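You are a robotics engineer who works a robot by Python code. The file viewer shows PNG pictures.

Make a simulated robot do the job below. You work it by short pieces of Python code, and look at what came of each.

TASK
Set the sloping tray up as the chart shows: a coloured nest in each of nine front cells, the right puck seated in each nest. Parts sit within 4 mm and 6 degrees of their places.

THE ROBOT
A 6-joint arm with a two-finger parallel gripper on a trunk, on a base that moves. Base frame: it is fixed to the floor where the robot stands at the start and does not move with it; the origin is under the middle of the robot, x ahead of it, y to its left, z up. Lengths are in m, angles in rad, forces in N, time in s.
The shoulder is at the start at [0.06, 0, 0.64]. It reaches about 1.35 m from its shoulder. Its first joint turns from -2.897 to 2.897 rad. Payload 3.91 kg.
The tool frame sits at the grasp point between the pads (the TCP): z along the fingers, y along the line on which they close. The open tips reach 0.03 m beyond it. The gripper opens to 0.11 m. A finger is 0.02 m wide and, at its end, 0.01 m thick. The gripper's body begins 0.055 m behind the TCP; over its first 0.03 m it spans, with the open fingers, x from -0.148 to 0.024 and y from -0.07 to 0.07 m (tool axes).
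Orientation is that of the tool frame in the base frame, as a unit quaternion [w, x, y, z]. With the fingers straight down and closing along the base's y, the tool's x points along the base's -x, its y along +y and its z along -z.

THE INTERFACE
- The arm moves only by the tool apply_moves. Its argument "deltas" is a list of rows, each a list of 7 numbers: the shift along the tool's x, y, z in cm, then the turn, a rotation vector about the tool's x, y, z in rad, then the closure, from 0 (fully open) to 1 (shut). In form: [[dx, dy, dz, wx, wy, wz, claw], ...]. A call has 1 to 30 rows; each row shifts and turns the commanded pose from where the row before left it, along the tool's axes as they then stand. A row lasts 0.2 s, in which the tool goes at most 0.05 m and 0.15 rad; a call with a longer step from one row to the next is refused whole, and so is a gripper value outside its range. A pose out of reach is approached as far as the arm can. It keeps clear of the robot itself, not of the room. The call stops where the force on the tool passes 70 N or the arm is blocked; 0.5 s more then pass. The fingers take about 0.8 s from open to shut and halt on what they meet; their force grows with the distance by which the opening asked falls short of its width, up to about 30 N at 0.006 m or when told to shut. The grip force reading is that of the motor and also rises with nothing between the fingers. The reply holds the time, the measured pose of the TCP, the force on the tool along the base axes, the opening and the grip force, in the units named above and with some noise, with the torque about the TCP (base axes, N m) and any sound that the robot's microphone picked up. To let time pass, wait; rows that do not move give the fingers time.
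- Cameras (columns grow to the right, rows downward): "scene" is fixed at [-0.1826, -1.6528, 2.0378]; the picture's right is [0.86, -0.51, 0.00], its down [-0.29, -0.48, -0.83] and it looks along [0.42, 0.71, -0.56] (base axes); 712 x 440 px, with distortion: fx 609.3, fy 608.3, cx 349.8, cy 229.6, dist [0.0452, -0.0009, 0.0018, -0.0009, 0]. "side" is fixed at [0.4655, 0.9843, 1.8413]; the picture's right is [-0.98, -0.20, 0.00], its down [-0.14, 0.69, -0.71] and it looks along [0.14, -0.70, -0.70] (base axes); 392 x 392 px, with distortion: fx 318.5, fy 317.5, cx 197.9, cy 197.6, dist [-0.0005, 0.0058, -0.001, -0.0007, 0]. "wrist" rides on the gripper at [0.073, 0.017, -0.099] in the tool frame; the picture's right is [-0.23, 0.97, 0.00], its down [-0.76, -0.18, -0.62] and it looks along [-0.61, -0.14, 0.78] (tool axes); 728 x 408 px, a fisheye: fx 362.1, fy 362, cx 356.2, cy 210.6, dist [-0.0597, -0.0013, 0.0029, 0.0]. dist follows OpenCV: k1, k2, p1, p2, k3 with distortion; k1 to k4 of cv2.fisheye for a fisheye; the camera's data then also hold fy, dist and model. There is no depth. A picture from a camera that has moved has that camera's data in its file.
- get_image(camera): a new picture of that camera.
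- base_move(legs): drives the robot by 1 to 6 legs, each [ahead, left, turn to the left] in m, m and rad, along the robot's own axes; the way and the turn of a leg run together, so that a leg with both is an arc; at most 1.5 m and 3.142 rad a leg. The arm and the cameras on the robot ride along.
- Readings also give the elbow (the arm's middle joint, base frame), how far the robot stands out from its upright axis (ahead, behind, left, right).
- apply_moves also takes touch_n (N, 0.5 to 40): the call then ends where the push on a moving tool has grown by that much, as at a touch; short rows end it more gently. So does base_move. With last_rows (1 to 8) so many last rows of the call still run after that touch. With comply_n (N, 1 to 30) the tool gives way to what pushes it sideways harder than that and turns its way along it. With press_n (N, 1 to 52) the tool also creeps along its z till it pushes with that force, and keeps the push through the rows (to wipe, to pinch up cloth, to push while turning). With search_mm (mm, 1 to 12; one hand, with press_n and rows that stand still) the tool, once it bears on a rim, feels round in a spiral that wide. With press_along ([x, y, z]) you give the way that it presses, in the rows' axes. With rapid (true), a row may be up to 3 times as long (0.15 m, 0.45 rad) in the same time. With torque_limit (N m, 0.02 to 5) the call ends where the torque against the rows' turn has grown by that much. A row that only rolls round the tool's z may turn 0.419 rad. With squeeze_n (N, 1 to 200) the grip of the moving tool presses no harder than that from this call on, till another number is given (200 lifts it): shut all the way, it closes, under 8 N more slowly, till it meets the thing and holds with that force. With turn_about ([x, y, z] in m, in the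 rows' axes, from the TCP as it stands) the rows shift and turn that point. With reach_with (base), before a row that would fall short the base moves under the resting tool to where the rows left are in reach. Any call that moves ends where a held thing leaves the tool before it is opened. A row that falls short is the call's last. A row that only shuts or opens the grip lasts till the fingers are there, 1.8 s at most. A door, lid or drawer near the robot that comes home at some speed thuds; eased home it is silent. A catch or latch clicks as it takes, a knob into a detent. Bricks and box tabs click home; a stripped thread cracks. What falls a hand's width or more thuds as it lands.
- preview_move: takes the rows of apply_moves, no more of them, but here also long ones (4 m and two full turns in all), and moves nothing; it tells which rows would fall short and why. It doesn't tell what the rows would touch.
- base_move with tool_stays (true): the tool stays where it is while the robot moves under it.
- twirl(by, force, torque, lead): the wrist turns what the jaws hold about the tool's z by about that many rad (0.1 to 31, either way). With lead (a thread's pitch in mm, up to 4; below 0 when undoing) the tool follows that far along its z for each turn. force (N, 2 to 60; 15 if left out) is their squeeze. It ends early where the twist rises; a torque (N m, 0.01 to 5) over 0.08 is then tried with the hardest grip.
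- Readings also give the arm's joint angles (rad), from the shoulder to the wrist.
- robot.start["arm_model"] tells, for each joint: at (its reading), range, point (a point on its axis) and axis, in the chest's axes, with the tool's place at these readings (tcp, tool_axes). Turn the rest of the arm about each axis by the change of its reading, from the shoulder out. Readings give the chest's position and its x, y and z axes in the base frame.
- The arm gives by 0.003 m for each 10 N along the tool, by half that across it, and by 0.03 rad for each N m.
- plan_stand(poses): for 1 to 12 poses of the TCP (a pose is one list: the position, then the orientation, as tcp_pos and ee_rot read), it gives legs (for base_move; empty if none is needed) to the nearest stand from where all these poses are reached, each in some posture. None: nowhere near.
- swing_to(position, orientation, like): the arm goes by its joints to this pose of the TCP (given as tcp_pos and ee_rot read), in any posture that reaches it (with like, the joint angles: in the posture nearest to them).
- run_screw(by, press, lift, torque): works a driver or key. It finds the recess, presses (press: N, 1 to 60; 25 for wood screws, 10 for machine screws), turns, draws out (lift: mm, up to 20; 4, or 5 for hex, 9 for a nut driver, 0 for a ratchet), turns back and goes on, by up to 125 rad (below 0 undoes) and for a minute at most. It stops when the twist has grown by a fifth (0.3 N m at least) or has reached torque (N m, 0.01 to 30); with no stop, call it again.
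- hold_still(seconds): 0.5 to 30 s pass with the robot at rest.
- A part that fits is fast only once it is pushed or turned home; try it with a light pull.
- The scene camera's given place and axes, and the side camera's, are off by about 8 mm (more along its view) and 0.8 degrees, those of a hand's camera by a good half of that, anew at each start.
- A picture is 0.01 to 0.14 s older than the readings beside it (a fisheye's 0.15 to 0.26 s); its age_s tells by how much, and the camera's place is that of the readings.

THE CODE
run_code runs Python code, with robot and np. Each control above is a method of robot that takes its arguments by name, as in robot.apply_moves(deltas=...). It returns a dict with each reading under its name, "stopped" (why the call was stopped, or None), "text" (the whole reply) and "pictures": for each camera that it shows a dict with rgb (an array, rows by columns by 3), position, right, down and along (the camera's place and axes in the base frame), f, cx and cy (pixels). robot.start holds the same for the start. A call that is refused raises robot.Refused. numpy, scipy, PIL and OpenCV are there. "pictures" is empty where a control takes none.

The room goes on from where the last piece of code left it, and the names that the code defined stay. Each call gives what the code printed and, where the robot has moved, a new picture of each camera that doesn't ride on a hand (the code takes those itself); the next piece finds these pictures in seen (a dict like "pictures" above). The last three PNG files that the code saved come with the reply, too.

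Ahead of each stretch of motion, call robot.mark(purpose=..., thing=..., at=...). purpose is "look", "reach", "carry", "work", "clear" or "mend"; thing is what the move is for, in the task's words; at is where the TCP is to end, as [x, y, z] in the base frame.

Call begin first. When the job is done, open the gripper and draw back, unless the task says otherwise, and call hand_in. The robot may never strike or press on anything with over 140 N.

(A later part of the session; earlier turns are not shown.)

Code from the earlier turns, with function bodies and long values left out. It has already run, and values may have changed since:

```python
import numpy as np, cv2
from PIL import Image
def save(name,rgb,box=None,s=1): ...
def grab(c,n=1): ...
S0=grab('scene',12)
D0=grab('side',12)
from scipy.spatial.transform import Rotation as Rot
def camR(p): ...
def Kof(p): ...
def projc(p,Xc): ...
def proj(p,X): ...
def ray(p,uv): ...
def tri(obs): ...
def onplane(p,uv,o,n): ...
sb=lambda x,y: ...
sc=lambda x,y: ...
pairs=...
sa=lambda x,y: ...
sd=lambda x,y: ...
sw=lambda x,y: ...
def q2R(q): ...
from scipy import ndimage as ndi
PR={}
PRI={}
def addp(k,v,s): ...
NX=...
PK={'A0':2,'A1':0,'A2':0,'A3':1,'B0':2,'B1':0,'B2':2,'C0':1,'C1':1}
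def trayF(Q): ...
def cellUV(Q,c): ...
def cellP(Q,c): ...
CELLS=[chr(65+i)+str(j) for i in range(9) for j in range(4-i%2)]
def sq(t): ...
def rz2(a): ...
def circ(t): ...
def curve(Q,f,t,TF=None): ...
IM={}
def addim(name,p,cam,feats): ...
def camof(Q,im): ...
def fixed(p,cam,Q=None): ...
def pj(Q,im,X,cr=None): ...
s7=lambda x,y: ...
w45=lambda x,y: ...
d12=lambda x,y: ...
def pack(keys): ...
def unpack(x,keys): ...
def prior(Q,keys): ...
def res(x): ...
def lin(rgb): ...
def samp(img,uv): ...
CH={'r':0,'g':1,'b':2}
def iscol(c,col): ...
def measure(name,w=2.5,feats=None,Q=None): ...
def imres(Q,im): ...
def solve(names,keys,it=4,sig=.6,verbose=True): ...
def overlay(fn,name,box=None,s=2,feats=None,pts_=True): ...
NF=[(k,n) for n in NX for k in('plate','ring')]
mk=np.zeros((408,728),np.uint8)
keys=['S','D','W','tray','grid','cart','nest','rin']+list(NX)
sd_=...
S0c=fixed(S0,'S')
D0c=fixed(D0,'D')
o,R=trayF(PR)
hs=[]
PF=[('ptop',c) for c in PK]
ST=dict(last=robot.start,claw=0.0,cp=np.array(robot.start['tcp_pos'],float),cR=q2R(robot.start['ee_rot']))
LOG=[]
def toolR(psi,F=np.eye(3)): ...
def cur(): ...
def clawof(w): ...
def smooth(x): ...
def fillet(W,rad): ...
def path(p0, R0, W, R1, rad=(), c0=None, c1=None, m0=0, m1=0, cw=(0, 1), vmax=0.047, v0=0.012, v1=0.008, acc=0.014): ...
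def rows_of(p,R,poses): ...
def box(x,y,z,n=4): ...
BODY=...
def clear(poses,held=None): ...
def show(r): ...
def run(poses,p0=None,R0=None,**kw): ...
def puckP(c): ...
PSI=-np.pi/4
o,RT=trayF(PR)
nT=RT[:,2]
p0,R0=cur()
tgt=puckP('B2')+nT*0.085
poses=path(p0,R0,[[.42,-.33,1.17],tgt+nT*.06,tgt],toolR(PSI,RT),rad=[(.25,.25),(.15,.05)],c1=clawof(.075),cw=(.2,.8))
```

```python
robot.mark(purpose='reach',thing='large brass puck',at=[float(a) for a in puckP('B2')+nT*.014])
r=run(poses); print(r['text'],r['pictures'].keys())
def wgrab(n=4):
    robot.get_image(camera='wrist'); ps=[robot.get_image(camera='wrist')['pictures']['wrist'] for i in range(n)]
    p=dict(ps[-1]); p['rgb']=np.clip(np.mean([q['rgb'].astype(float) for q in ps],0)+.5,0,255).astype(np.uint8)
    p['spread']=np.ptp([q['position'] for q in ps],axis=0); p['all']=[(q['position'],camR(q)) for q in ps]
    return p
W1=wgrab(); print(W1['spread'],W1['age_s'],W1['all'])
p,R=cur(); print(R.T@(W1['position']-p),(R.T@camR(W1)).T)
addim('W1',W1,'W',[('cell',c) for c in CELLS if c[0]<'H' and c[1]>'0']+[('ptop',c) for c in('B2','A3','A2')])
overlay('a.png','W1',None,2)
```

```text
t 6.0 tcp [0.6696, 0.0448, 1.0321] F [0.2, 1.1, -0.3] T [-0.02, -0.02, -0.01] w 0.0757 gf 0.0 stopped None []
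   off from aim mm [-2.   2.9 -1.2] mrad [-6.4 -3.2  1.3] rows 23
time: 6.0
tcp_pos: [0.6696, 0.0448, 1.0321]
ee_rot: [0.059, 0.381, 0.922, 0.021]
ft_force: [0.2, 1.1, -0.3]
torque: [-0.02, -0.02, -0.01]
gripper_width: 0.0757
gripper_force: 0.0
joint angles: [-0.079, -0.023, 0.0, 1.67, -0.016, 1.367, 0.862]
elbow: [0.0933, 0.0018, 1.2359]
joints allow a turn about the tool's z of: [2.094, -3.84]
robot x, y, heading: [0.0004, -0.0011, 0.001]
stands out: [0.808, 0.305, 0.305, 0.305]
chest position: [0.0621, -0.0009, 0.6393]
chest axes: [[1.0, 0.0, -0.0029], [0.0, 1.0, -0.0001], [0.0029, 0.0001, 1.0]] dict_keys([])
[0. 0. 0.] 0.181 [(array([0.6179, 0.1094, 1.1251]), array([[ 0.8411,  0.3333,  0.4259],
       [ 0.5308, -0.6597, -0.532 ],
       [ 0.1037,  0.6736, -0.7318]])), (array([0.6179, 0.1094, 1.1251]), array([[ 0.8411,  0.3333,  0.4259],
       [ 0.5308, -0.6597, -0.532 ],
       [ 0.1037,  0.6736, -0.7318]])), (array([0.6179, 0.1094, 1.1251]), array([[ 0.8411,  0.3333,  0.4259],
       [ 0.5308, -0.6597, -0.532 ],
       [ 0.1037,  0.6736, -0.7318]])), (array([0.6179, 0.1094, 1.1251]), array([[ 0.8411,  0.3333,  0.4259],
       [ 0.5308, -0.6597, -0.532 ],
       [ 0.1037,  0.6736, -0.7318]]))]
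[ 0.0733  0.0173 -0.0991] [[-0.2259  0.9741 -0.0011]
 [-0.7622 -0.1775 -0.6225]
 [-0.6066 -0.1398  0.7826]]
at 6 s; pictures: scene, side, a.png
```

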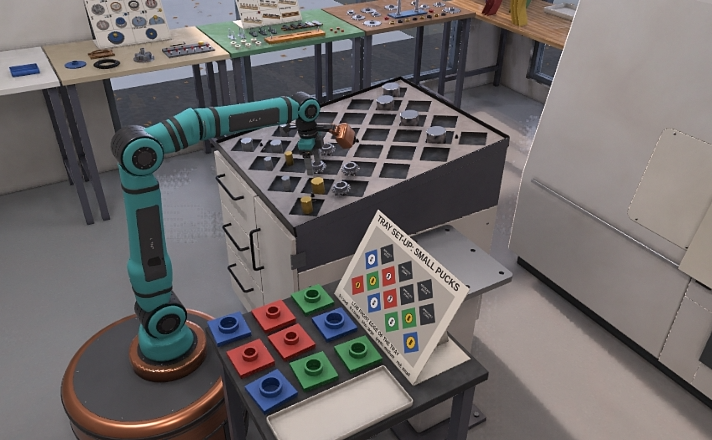

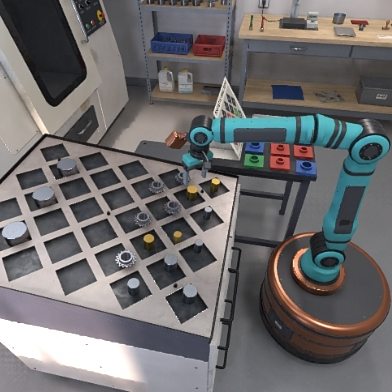

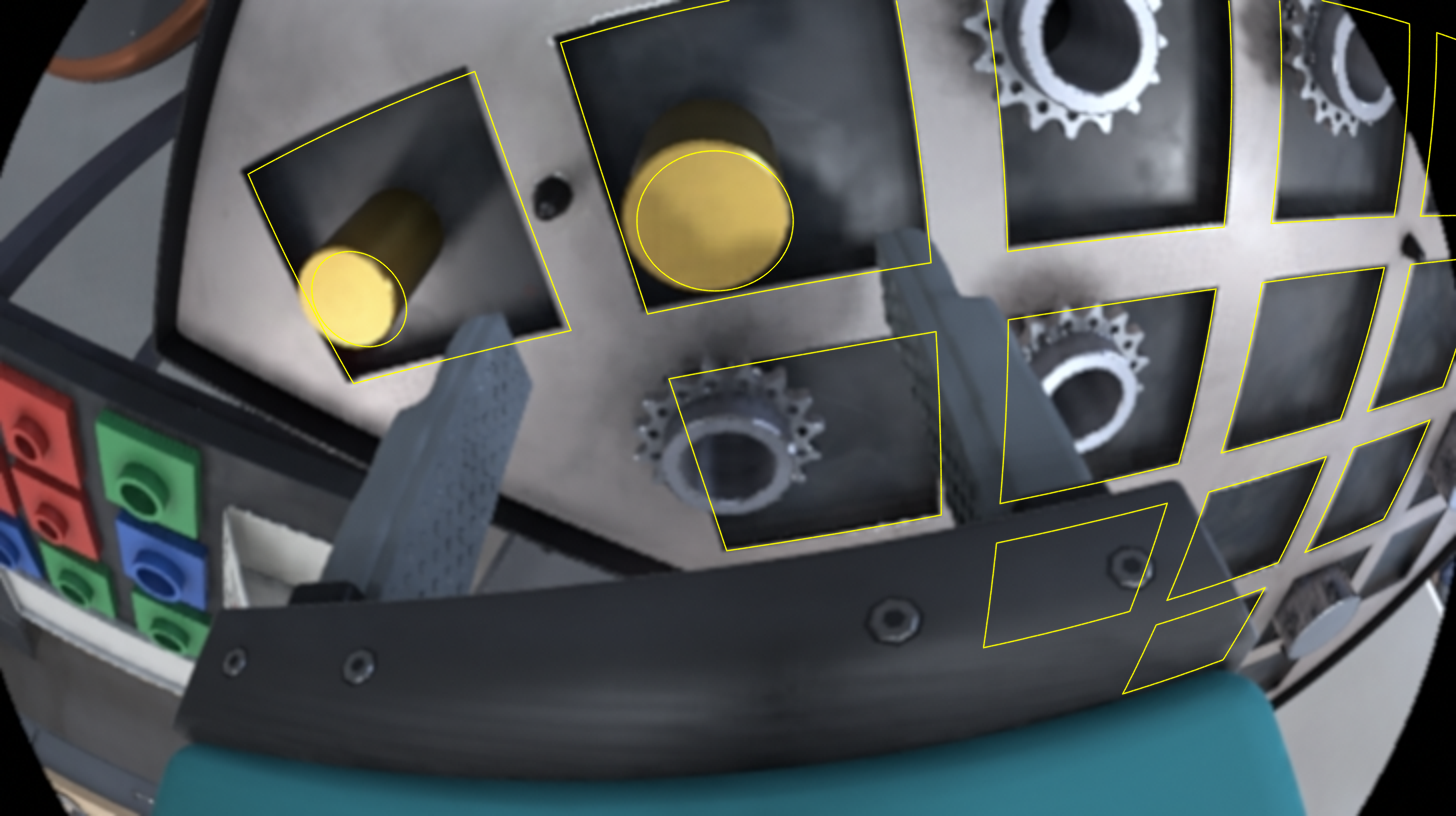

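```python
MC=np.array([[-0.2258,0.9742,0],[-0.7620,-0.1766,-0.6230],[-0.6069,-0.1407,0.7822]]).T; u_,s_,v_=np.linalg.svd(MC); MC=u_@v_; MP=np.array([0.0733,0.0173,-0.0988])
def toolof(p):
    R=camR(p)@MC.T; return p['position']-R@MP,R
def hull(mk,u):
    cv2.fillConvexPoly(mk,cv2.convexHull(np.round(u).astype(np.int32)),1)
def gmask(im,w):
    mk=np.zeros((408,728),np.uint8); cv2.fillPoly(mk,[np.int32([[85,360],[105,300],[300,286],[450,262],[590,236],[632,320],[660,408],[70,408]])],1)
    p,R=toolof(im['p'])
    for s in(-1,1):
        hull(mk,pj(PR,im,p+box((-.011,.011),(s*(w/2-.001),s*(w/2+.012)),(0,.031),3)@R.T))
        hull(mk,pj(PR,im,p+box((-.014,.014),(s*(w/2-.001),s*(w/2+.02)),(-.06,.008),4)@R.T))
    yy,xx=np.mgrid[:408,:728]; mk[np.hypot(xx-356,yy-210)>355]=1
    return cv2.dilate(mk,np.ones((7,7),np.uint8))>0
def addw(name,p,feats,w=None):
    addim(name,p,'W',feats); im=IM[name]; addp('e'+name,[0]*6,[.001]*3+[.0003]*3); im['e']='e'+name
    im['w']=ST['last']['gripper_width'] if w is None else w; im['mask']=gmask(im,im['w']); return im
_curve=curve
for c in PK: addp('p'+c,[PR['p'+c][0],PR['p'+c][1],0.034,[.013,.017,.021][PK[c]]],[.05,.05,.01,.003])
def curve(Q,f,t,TF=None):
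    if f[0]=='ptop':
        o,R=TF or trayF(Q); v=Q['p'+f[1]]; return o+(np.c_[circ(t)*v[3]+v[:2],np.full(len(t),v[2])]+cellUV(Q,f[1]))@R.T
    return _curve(Q,f,t,TF)
def puckP(c):
    o,R=trayF(PR); return o+R@(cellUV(PR,c)+PR['p'+c][:3])
addp('eW0',[0]*6,[.001]*3+[.0003]*3); IM['W0']['e']='eW0'
addw('W1',W1,[('cell',c) for c in ['A3','B2','C3','C2','D2','D1','E2','E3','F2','F1']]+[('ptop',c) for c in('B2','A3')]+[(k,n) for n in('g2','r2','b3','r3') for k in('plate',)])
GK=['S','D','W','tray','grid','cart','nest','rin']
keys=GK+list(NX)+['p'+c for c in PK]+['eW0','eW1']
for w in(8,4,2,1.5):
    measure('W1',w)
    for n in('S0','D0'): measure(n,1.5)
    sd_=solve(list(IM),keys,2)
for k in keys: print(k,PR[k],sd_[k])
overlay('a.png','W1',None,2)
a=W1['rgb'].copy(); a[IM['W1']['mask']]//=2; save('b.png',a)
```

```text
S0 1219 mad px 0.13; D0 1131 mad px 0.13; W0 477 mad px 0.15; W1 541 mad px 0.28; 
S0 1220 mad px 0.13; D0 1130 mad px 0.12; W0 477 mad px 0.15; W1 545 mad px 0.28; 
S0 1219 mad px 0.13; D0 1130 mad px 0.13; W0 477 mad px 0.15; W1 533 mad px 0.27; 
S0 1220 mad px 0.13; D0 1129 mad px 0.13; W0 477 mad px 0.15; W1 528 mad px 0.27; 
S [-0.0028 -0.0043 -0.0138  0.0035  0.0034  0.0063] [0.0008 0.0015 0.0011 0.0029 0.0027 0.0029]
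D [ 0.0022 -0.0012  0.0077  0.0043 -0.0041 -0.0036] [0.0008 0.0012 0.0015 0.0032 0.0027 0.0034]
W [-0.0127 -0.0047 -0.0054  0.0022 -0.0004 -0.0003] [0.0011 0.0013 0.0015 0.0019 0.0024 0.0022]
tray [0.5991 0.5159 0.9072 0.0021 0.1242] [0.0026 0.0026 0.0027 0.0016 0.0009]
grid [0.1824 0.0708] [0.0003 0.0001]
cart [0.8177] [0.0028]
nest [0.0494 0.0174] [0.0001 0.0002]
rin [0.0142 0.0181 0.0223] [0.0001 0.0002 0.0001]
b1 [ 0.1773 -0.3701 -0.0503] [0.002  0.0019 0.006 ]
r1 [ 0.1868 -0.5076  0.0183] [0.0019 0.0018 0.0056]
b2 [ 0.1889 -0.6392  0.1308] [0.0018 0.0017 0.0051]
r2 [ 0.3088 -0.3847  0.0256] [0.0018 0.0018 0.0104]
r3 [ 0.3089 -0.5071  0.0561] [0.0017 0.0017 0.0064]
g1 [ 0.3135 -0.6336 -0.0559] [0.0017 0.0016 0.0057]
g2 [ 0.4412 -0.3766  0.0101] [0.0017 0.0016 0.0079]
b3 [ 0.4469 -0.5044 -0.0247] [0.0016 0.0015 0.0065]
g3 [ 0.4462 -0.6389 -0.0503] [0.0016 0.0015 0.0071]
pA0 [-0.0036 -0.0236  0.0336  0.0213] [0.0006 0.0007 0.0008 0.0004]
pA1 [ 0.0052 -0.0312  0.0335  0.0126] [0.0007 0.0008 0.0007 0.0005]
pA2 [ 0.0015 -0.0161  0.0331  0.013 ] [0.0007 0.0009 0.0007 0.0005]
pA3 [-0.0013 -0.0041  0.0347  0.018 ] [0.0002 0.0005 0.0006 0.0001]
pB0 [-0.0071 -0.0282  0.0338  0.0213] [0.0007 0.0007 0.0007 0.0005]
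pB1 [-0.004   0.0449  0.0351  0.0138] [0.0007 0.0008 0.0008 0.0005]
pB2 [-0.0067 -0.0169  0.0344  0.0224] [0.0002 0.0003 0.0007 0.0001]
pC0 [-0.0085 -0.0047  0.0339  0.0178] [0.0007 0.0007 0.001  0.0005]
pC1 [-0.0023 -0.0006  0.0347  0.0181] [0.0007 0.0008 0.0007 0.0005]
eW0 [-0.0001 -0.0007  0.0003 -0.      0.      0.0001] [0.0009 0.0009 0.0008 0.0003 0.0003 0.0003]
eW1 [ 0.      0.0004 -0.0002  0.     -0.     -0.0001] [0.0009 0.0009 0.0008 0.0003 0.0003 0.0003]
at 6 s; pictures: a.png, b.png
```

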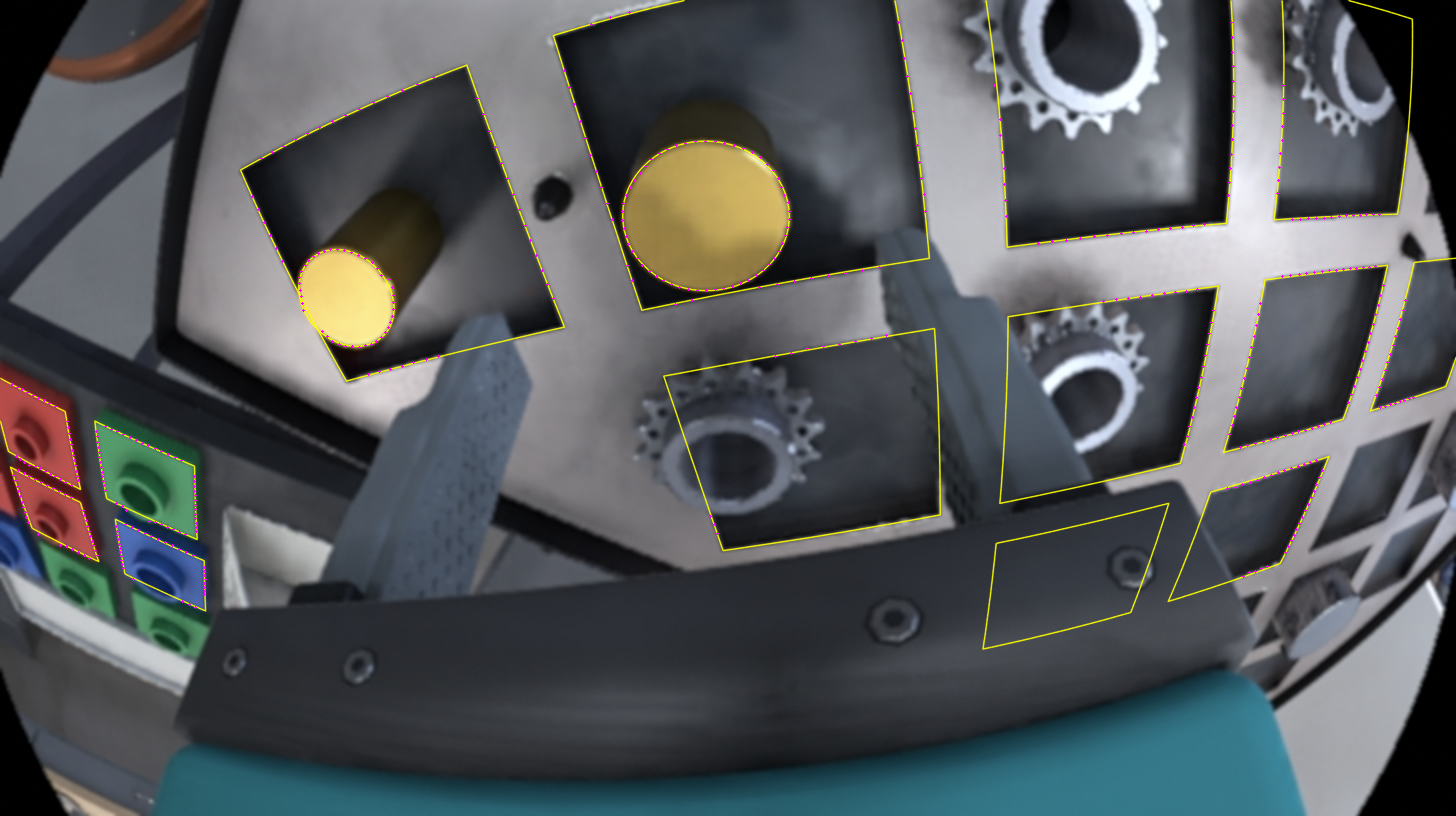

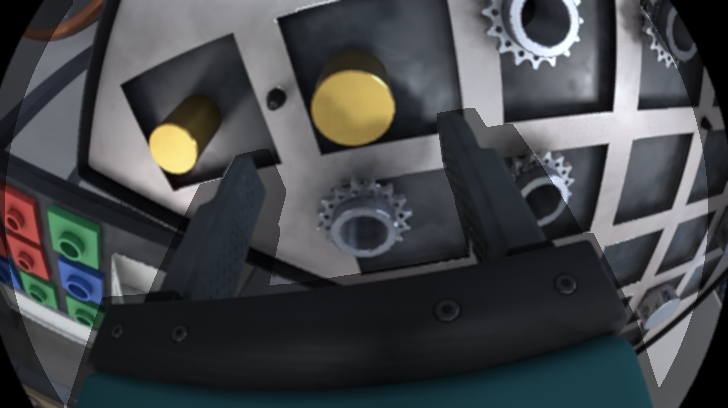

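```python
def fingov(fn,name,w,box_,s=6,draw=True):
    im=IM[name]; rgb=(255*(im['p']['rgb']/255.)**.6).astype(np.uint8)
    a=np.array(Image.fromarray(rgb).crop(box_).resize((int((box_[2]-box_[0])*s),int((box_[3]-box_[1])*s)),Image.BICUBIC)); p,R=toolof(im['p'])
    for sg in(-1,1):
        for L in ([[.01,0,-.04],[.01,0,.03],[-.01,0,.03],[-.01,0,-.04]],[[.01,0,.03],[.01,.01,.03],[.01,.01,0]]):
            L=np.array(L); L=np.concatenate([np.linspace(x,y,10) for x,y in zip(L,L[1:])]); L[:,1]=sg*(L[:,1]+w/2)
            u=(pj(PR,im,p+L@R.T)+.5-box_[:2])*s-.5
            if draw: cv2.polylines(a,[np.round(u*8).astype(np.int32)],False,(255,255,0),1,cv2.LINE_AA,3)
    Image.fromarray(a).save(fn)
fingov('a.png','W1',.0757,(150,90,570,310),3.5); fingov('b.png','W0',.11,(110,90,620,310),3)
# edge profile across a cell edge
im=IM['W1']; f,t,m,n=[o for o in im['obs'] if o[0]==('cell','B2')][0]; s=np.arange(-5,5.1,.5)
pr=samp(im['p']['rgb'].astype(np.float32),m[:10,None]+n[:10,None]*s[None,:,None]).mean(-1).mean(0); print(np.round(pr)); print(np.round(np.diff(pr),1)); print(np.round(np.diff((pr/255)**2.2*255),1))
```

```text
[ 52.  51.  49.  47.  44.  42.  43.  49.  63.  84. 108. 131. 150. 163. 172. 177. 179. 180. 180. 180. 180.]
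[-1.5 -2.  -2.2 -2.6 -2.4  1.6  5.6 14.6 21.  23.1 23.3 18.8 13.6  8.8  5.1  2.2  1.   0.1 -0.4 -0.4]
[-0.5 -0.6 -0.7 -0.7 -0.6  0.4  1.6  5.2 10.5 15.7 20.6 20.2 16.7 11.7  7.2  3.2  1.4  0.1 -0.6 -0.5]
at 6 s; pictures: a.png, b.png
```

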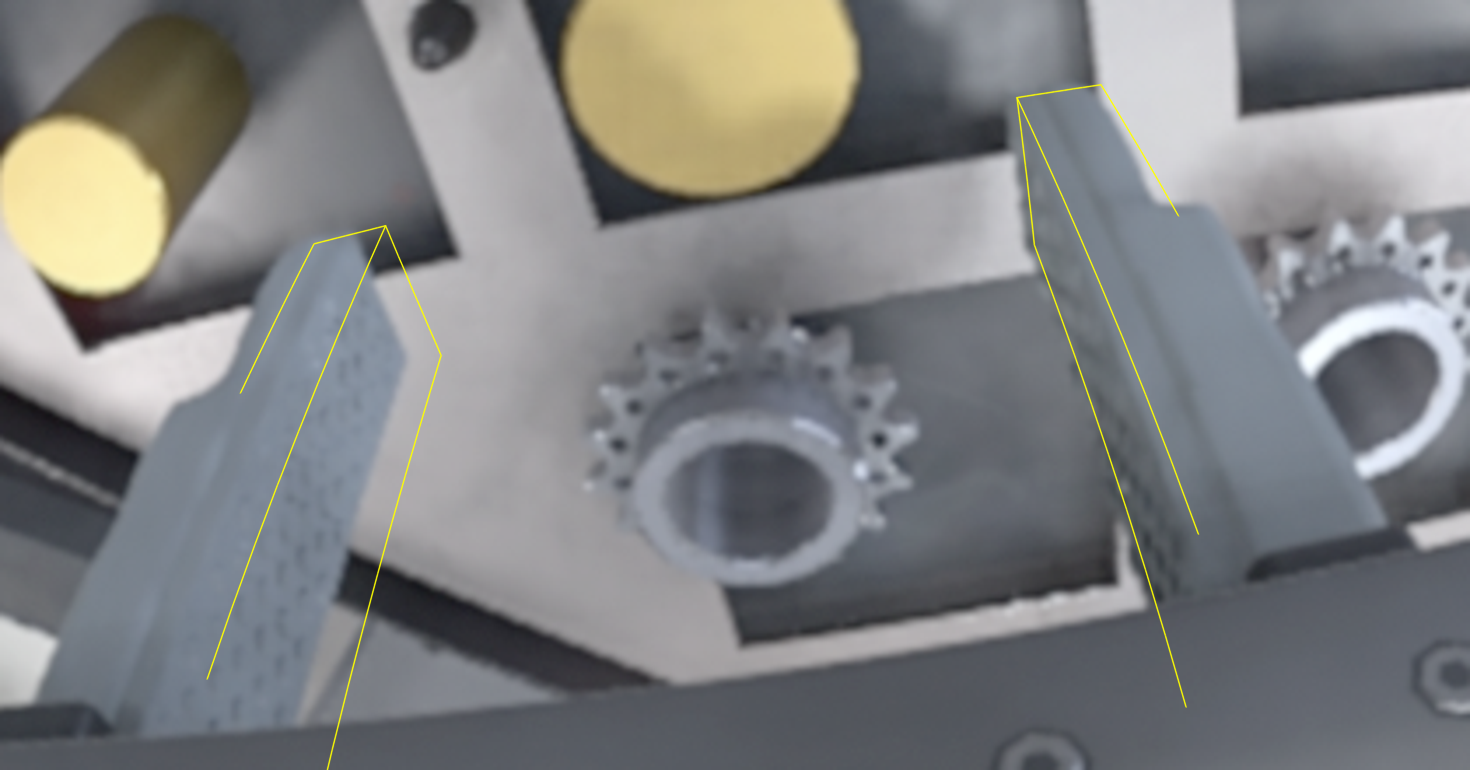

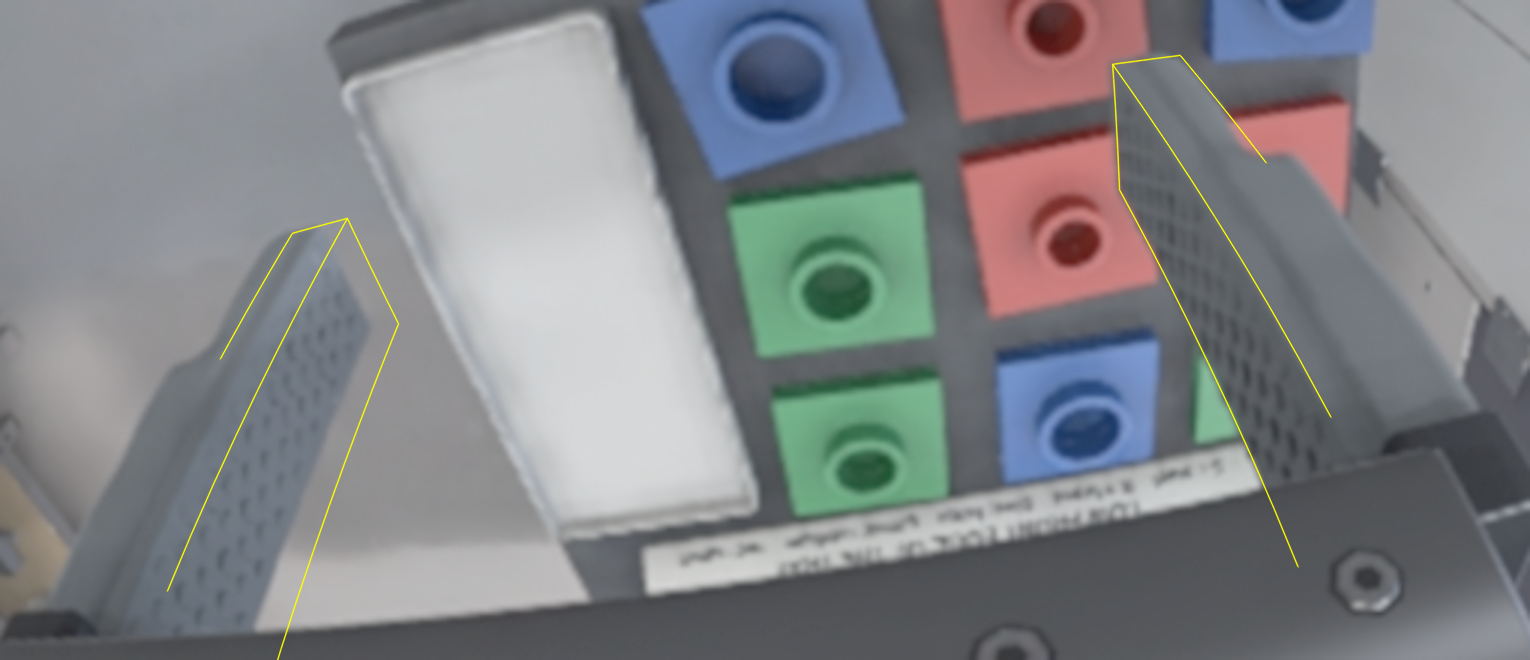

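```python
addp('bias',[0,0,0],[.3]*3); addp('fing',[0,0.03,0.01],[.0015,.0007,.0005])
BI={'S':0,'D':1,'W':2}
def imres(Q,im):
    out=[]
    if im['obs']:
        TF=trayF(Q)
        X=np.concatenate([curve(Q,f,t,TF) if f[0][0]!='h' else hcurve(Q,f,t,im) for f,t,m,n in im['obs']]); m=np.concatenate([o[2] for o in im['obs']]); n=np.concatenate([o[3] for o in im['obs']])
        sg=np.concatenate([np.full(len(o[1]),-1. if o[0][0] in('cell','ring','tring','hring') else 1.) for o in im['obs']])
        out.append(((pj(Q,im,X)-m)*n).sum(1)+sg*Q['bias'][BI[im['cam']]])
    if 'tips' in im:
        f=Q['fing']; X=np.array([[sx*f[2],sy*(im['w']+f[0])/2,f[1]] for sx,sy,uv in im['tips']])
        out.append((pjt(Q,im,X)-np.array([a[2] for a in im['tips']])).ravel())
    return np.concatenate(out) if out else np.zeros(0)
def pjt(Q,im,Xt):
    d=Q['W']; return projc(im['p'],(Xt-MP-MC@d[3:])@(MC@Rot.from_rotvec(d[:3]).as_matrix()))
f1=lambda x,y:np.array([150+x/3.5-.5,90+y/3.5-.5]); f0=lambda x,y:np.array([110+x/3-.5,90+y/3-.5])
IM['W1']['tips']=[(1,-1,f1(357,236)),(-1,-1,f1(406,355)),(1,1,f1(1008,102)),(-1,1,f1(1024,246))]
IM['W0']['w']=.11; IM['W0']['tips']=[(1,-1,f0(322,221)),(-1,-1,f0(371,324)),(1,1,f0(1113,64)),(-1,1,f0(1119,190))]
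GK=['S','D','W','tray','grid','cart','nest','rin','bias','fing']
keys=GK+list(NX)+['p'+c for c in PK]+['eW0','eW1']
for w in(2,1.5):
    for n in IM: measure(n,w)
    sd_=solve(list(IM),keys,3)
for k in GK+['pB2','pA3','pB1','pA1','g3']: print(k,PR[k],sd_[k])
print(imres(PR,IM['W1'])[-8:],imres(PR,IM['W0'])[-8:], puckP('B2'))
fingov('a.png','W1',.0757+PR['fing'][0],(150,90,570,310),3.5)
# height of the pucks: where their feet lie
im=IM['W1']; box_=(130,30,420,200); s=5; rgb=(255*(im['p']['rgb']/255.)**.55).astype(np.uint8)
a=np.array(Image.fromarray(rgb).crop(box_).resize(((box_[2]-box_[0])*s,(box_[3]-box_[1])*s),Image.BICUBIC)); o,R=trayF(PR)
for c in('B2','A3'):
    for z,col in((-.006,(255,0,0)),(-.016,(0,255,255))):
        v=PR['p'+c]; t=np.arange(0,4,.05); u=(pj(PR,im,o+(np.c_[circ(t)*v[3]+v[:2],np.full(len(t),z)]+cellUV(PR,c))@R.T)+.5-box_[:2])*s-.5
        cv2.polylines(a,[np.round(u*8).astype(np.int32)],True,col,1,cv2.LINE_AA,3)
Image.fromarray(a).save('b.png')
```

```text
S0 1226 mad px 0.12; D0 1132 mad px 0.14; W0 485 mad px 0.15; W1 540 mad px 0.2; 
S0 1218 mad px 0.12; D0 1142 mad px 0.14; W0 484 mad px 0.15; W1 532 mad px 0.19; 
S [-0.003  -0.0032 -0.0128  0.0032  0.0043  0.0102] [0.0008 0.0009 0.0008 0.002  0.0019 0.002 ]
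D [ 0.0023  0.0003  0.0081 -0.0004 -0.003  -0.0009] [0.0008 0.0009 0.001  0.0014 0.0013 0.0021]
W [-0.0132 -0.0064 -0.0051  0.0046 -0.001   0.0028] [0.0011 0.001  0.001  0.0003 0.0005 0.0014]
tray [0.6025 0.5156 0.9048 0.0009 0.1238] [0.0008 0.001  0.0012 0.0009 0.0009]
grid [0.1823 0.0713] [0.0002 0.0001]
cart [0.8158] [0.0013]
nest [0.0488 0.0174] [0.0001 0.0002]
rin [0.0147 0.0186 0.0228] [0.0002 0.0002 0.0001]
bias [0.089  0.1183 0.3376] [0.0259 0.0245 0.0573]
fing [0.0011 0.0297 0.0097] [0.0009 0.0007 0.0002]
pB2 [-0.0067 -0.0168  0.0345  0.0222] [0.0002 0.0003 0.0007 0.0001]
pA3 [-0.0014 -0.004   0.0348  0.0177] [0.0002 0.0005 0.0006 0.0001]
pB1 [-0.004   0.0448  0.035   0.0133] [0.0007 0.0008 0.0008 0.0005]
pA1 [ 0.0053 -0.0312  0.0335  0.0122] [0.0007 0.0008 0.0007 0.0005]
g3 [ 0.4479 -0.6384 -0.0516] [0.0008 0.0007 0.007 ]
[ 0.2245 -1.5189  2.3398  0.8907  0.3379 -1.6205  0.9182 -0.9508] [ 0.6484  1.2233  1.5384  1.3555 -0.8397 -0.0631 -0.4062 -0.399 ] [0.6825 0.0432 0.9495]
at 6 s; pictures: a.png, b.png
```

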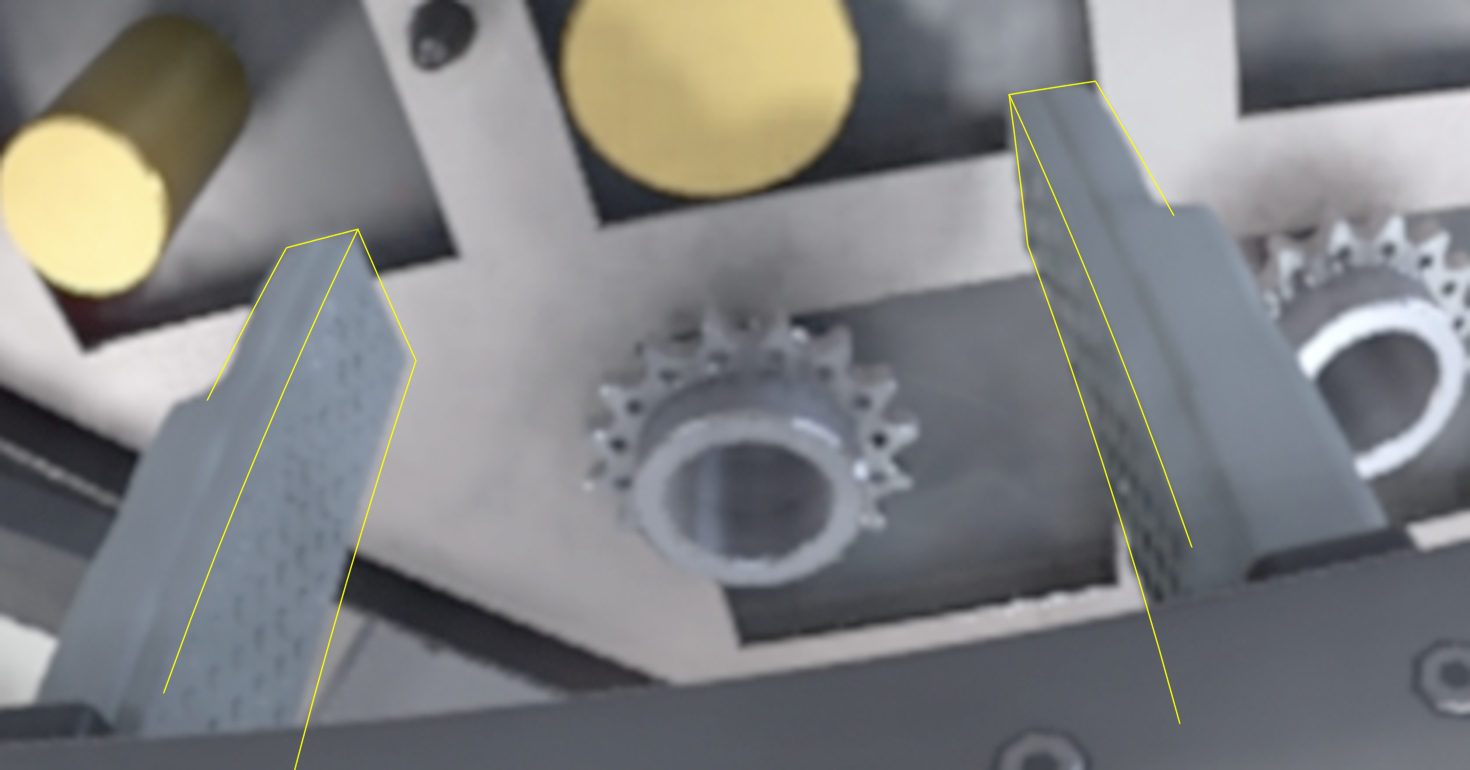

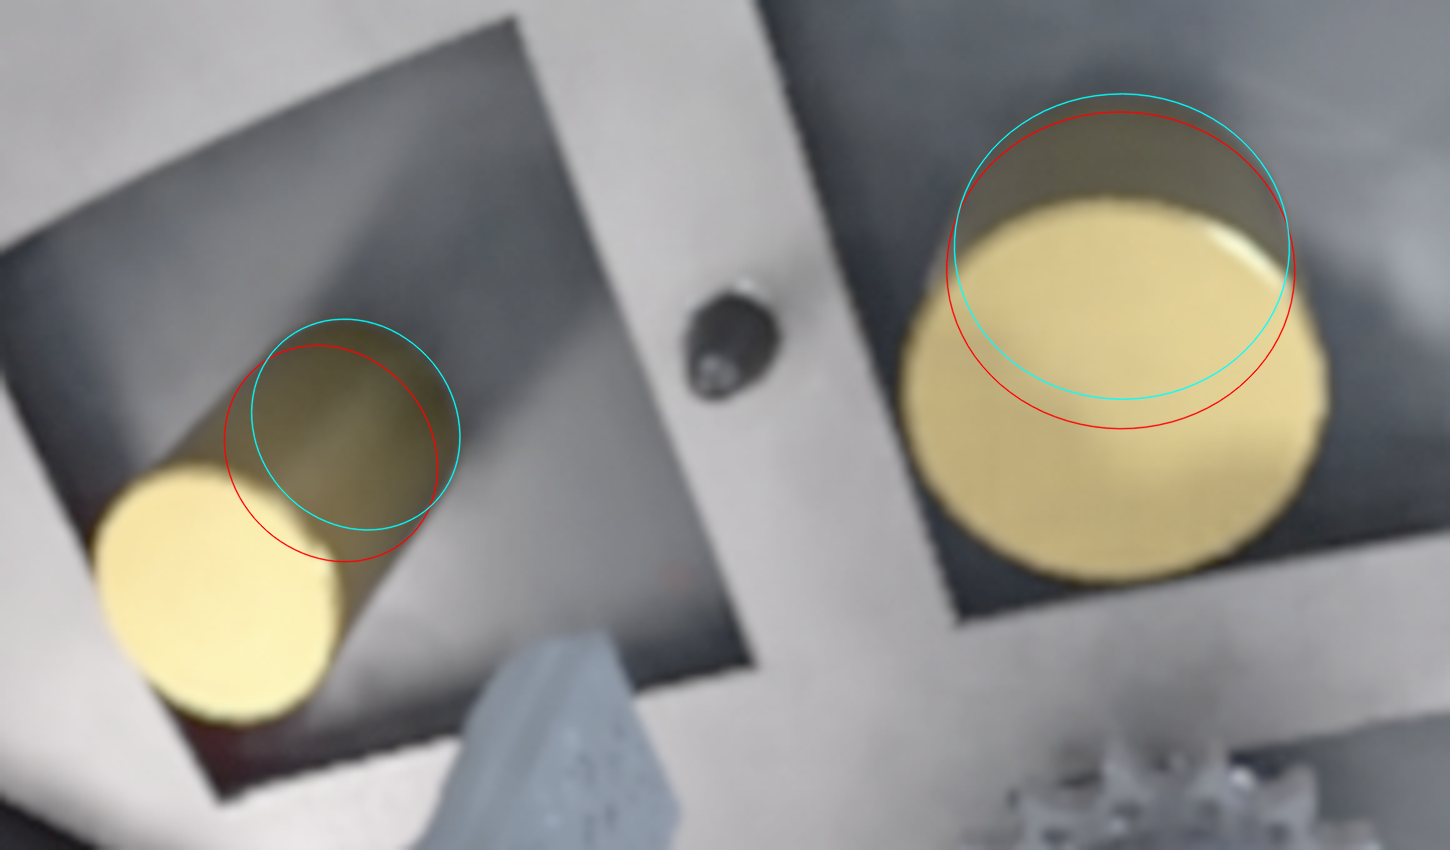

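```python
def curf():
    # tool pose now; the camera's data carry one more digit of the orientation
    p=robot.get_image(camera='wrist')['pictures']['wrist']; a,R=toolof(p); return .5*(a+np.array(ST['last']['tcp_pos'])),R
cur=curf
o,RT=trayF(PR); nT=RT[:,2]; GD=0.013
p0,R0=cur(); tgt=puckP('B2')+nT*GD; R1=toolR(PSI,RT)
poses=path(p0,R0,[tgt+nT*.03,tgt],R1,rad=[(.02,.015)],c1=clawof(.064),m1=.03,vmax=.025,v1=.005)
r=run(poses)
W2=wgrab(); addw('W2',W2,[('cell',c) for c in ['A3','B2','C3','C2','D2','E3']]+[('ptop',c) for c in('B2','A3')])
overlay('a.png','W2',None,2)
for w in(4,2,1.5):
    measure('W2',w); sd_=solve(list(IM),keys+['eW2'],2)
for k in GK+['pB2','pA3','eW1','eW2']: print(k,PR[k],sd_[k])
p,R=cur(); print('puck in tool',R.T@(puckP('B2')-p))
```

```text
t 7.3 tcp [0.6804, 0.0433, 0.9624] F [-0.1, 0.1, -0.7] T [0.03, 0.04, -0.01] w 0.0637 gf 0.1 stopped None []
   off from aim mm [-0.3  0.  -1.4] mrad [6.1 4.7 1.2] rows 4
S0 1218 mad px 0.12; D0 1142 mad px 0.14; W0 484 mad px 0.14; W1 532 mad px 0.2; W2 161 mad px 0.36; 
S0 1218 mad px 0.12; D0 1142 mad px 0.14; W0 484 mad px 0.15; W1 532 mad px 0.21; W2 199 mad px 0.32; 
S0 1218 mad px 0.12; D0 1142 mad px 0.14; W0 484 mad px 0.14; W1 532 mad px 0.21; W2 210 mad px 0.3; 
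S [-0.0037 -0.0032 -0.0118  0.0032  0.0042  0.0091] [0.0007 0.0009 0.0008 0.0019 0.0019 0.0019]
D [ 0.0022  0.0012  0.0078 -0.0016 -0.0018 -0.0012] [0.0008 0.0009 0.0009 0.0013 0.0012 0.002 ]
W [-0.0122 -0.0078 -0.0049  0.005  -0.0011  0.0024] [0.001  0.0009 0.0009 0.0002 0.0005 0.0013]
tray [0.6026 0.5161 0.9032 0.0004 0.1229] [0.0007 0.0009 0.0012 0.0008 0.0009]
grid [0.1825 0.0713] [0.0002 0.0001]
cart [0.8146] [0.0012]
nest [0.0489 0.0174] [0.0001 0.0002]
rin [0.0146 0.0186 0.0228] [0.0002 0.0002 0.0001]
bias [0.0801 0.1059 0.3202] [0.0241 0.0226 0.0517]
fing [0.0017 0.0298 0.0096] [0.0008 0.0007 0.0002]
pB2 [-0.0067 -0.017   0.034   0.0224] [0.0001 0.0002 0.0004 0.0001]
pA3 [-0.0011 -0.004   0.0352  0.0176] [0.0002 0.0004 0.0003 0.0001]
eW1 [ 0.0003  0.0007  0.0002 -0.     -0.0005 -0.0015] [0.0008 0.0007 0.0007 0.0002 0.0002 0.0002]
eW2 [ 0.     -0.0006 -0.0003  0.0001  0.0006  0.0015] [0.0008 0.0008 0.0007 0.0002 0.0002 0.0002]
puck in tool [-0.0005 -0.0001  0.0139]
at 7 s; pictures: scene, side, a.png
```

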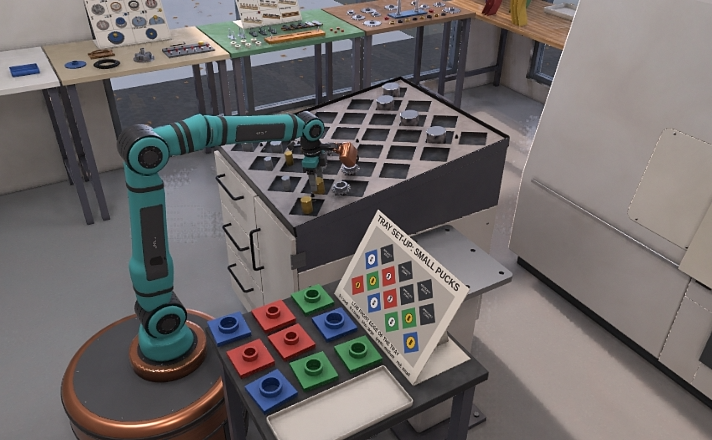

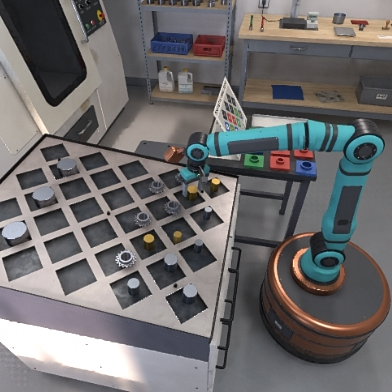

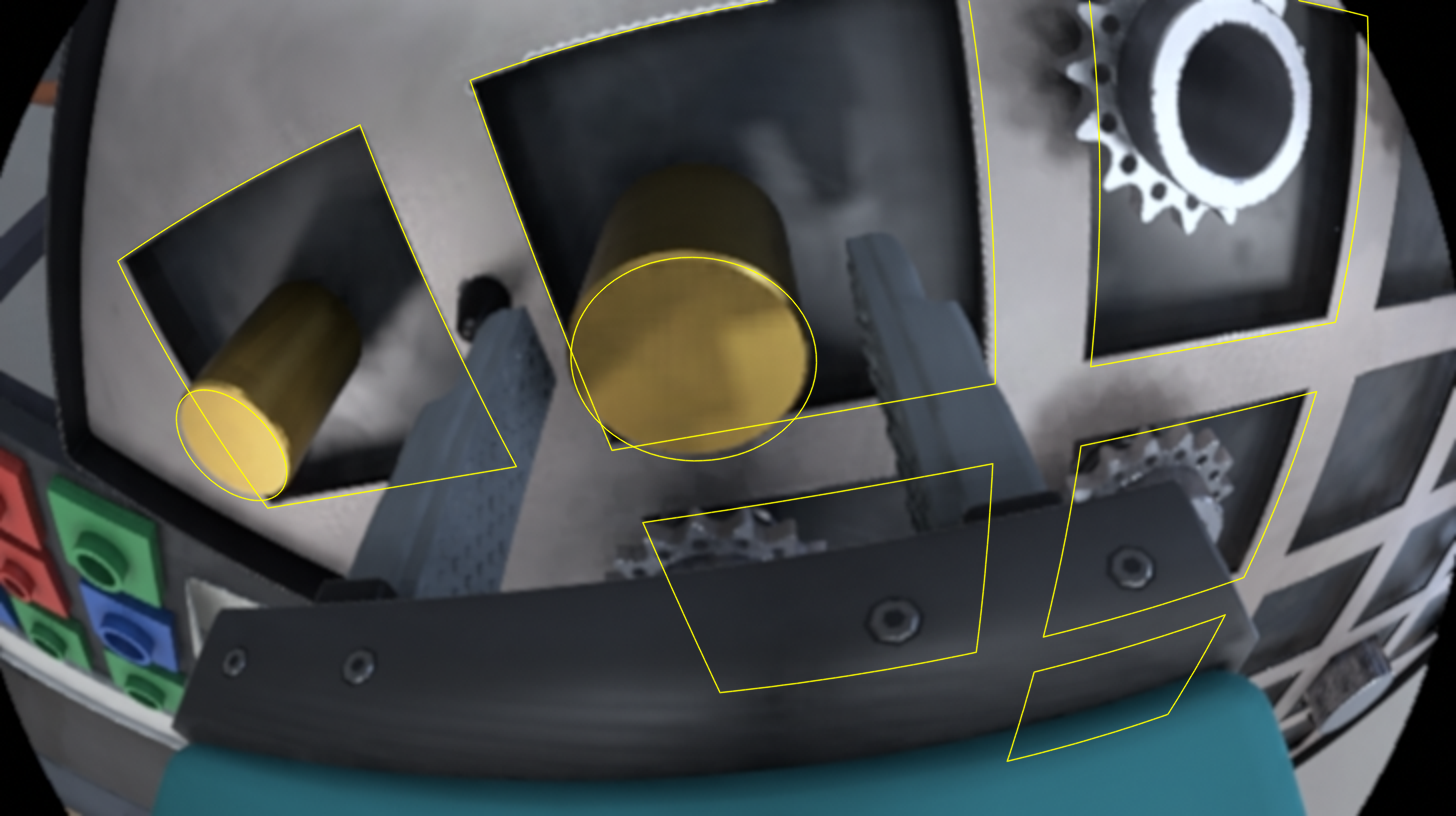

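```python
import time
W3=wgrab(); print(W3['position'],W2['position'],W3['age_s'],np.abs(W3['rgb'].astype(float)-W2['rgb']).mean())
addw('W3',W3,IM['W2']['feats']); 
for n in('W1','W2','W3'): addp('e'+n,[0]*6,[.004]*3+[.003]*3)
for w in(4,2,1.5):
    measure('W3',w); measure('W2',w); solve(['W2','W3'],['eW2','eW3'],2)
print(PR['eW2'],PR['eW3'])
for l in LOG: print(l[2]['tcp_pos'],l[2]['joint angles'],l[2]['chest position'],l[2]['chest axes'])
am=robot.start['arm_model']
def FK(r):
    q=np.array(r['joint angles'])-am['at']; p=np.array(am['tcp']); R=np.array(am['tool_axes']).T
    for i in range(6,-1,-1):
        a=np.array(am['axis'][i])
        if np.linalg.norm(a)<.5: continue
        Ri=Rot.from_rotvec(a/np.linalg.norm(a)*q[i]).as_matrix(); c=np.array(am['point'][i]); p=c+Ri@(p-c); R=Ri@R
    C=np.array(r['chest axes']).T; return np.array(r['chest position'])+C@p,C@R
for r in [robot.start]+[l[2] for l in LOG]:
    p,R=FK(r); print(p-r['tcp_pos'],Rot.from_matrix(R@q2R(r['ee_rot']).T).as_rotvec())
```

```text
[0.6296 0.1066 1.0534] [0.6296 0.1066 1.0534] 0.16 5.305175114917762
W2 218 mad px 0.33; W3 221 mad px 0.32; 
W2 214 mad px 0.32; W3 215 mad px 0.32; 
W2 212 mad px 0.32; W3 214 mad px 0.32; 
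[ 0.0005  0.     -0.0005  0.0002  0.0006  0.0016] [ 0.0006  0.0001 -0.0004  0.0002  0.0006  0.0016]
[0.6696, 0.0448, 1.0321] [-0.079, -0.023, 0.0, 1.67, -0.016, 1.367, 0.862] [0.0621, -0.0009, 0.6393] [[1.0, 0.0, -0.0029], [0.0, 1.0, -0.0001], [0.0029, 0.0001, 1.0]]
[0.6804, 0.0433, 0.9624] [-0.072, 0.003, 0.0, 1.77, -0.003, 1.244, 0.855] [0.0622, -0.0009, 0.6393] [[1.0, 0.0, -0.0031], [0.0, 1.0, -0.0001], [0.0031, 0.0001, 1.0]]
[-0.0001  0.004   0.0024] [-0.0036 -0.002   0.0011]
[-0.0011  0.0016  0.0013] [-0.0022 -0.0012  0.0031]
[-0.0008  0.0021  0.0007] [-0.0033 -0.0026  0.0009]
at 7 s; pictures: none, as the robot has not moved
```

```python
def grip(c,**kw):
    r=robot.apply_moves(deltas=[[0,0,0,0,0,0,c]],**kw); ST['last']=r; ST['claw']=c; LOG.append(([[0,0,0,0,0,0,c]],kw,{k:v for k,v in r.items() if k!='pictures'})); show(r); return r
r=grip(1.0); print(r['joint angles'],r['ee_rot'])
W4=wgrab(); print(W4['position'],W3['position'],Rot.from_matrix(camR(W4)@camR(W3).T).as_rotvec())
addw('W4',W4,IM['W2']['feats']); addp('eW4',[0]*6,[.004]*3+[.003]*3)
for w in(4,2,1.5):
    measure('W4',w,[f for f in IM['W4']['feats'] if f!=('ptop','B2')]); solve(['W4'],['eW4'],2)
print(PR['eW4'])
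overlay('a.png','W4',None,2); overlay('b.png','W3',None,2)
```

```text
t 8.3 tcp [0.6804, 0.0434, 0.9623] F [-2.5, 1.7, 0.4] T [0.0, -0.02, 0.02] w 0.0447 gf 29.5 stopped None ['mean force: [-0.73, 0.3, 0.27]']
[-0.072, 0.003, 0.0, 1.77, -0.002, 1.244, 0.853] [0.053, 0.381, 0.923, 0.026]
[0.6296 0.1067 1.0533] [0.6296 0.1066 1.0534] [0.0002 0.0009 0.0004]
W4 173 mad px 0.24; 
W4 170 mad px 0.21; 
W4 170 mad px 0.21; 
[-0.0001 -0.0007 -0.0004 -0.0002  0.0004  0.0003]
at 8 s; pictures: scene, side, a.png, b.png
```

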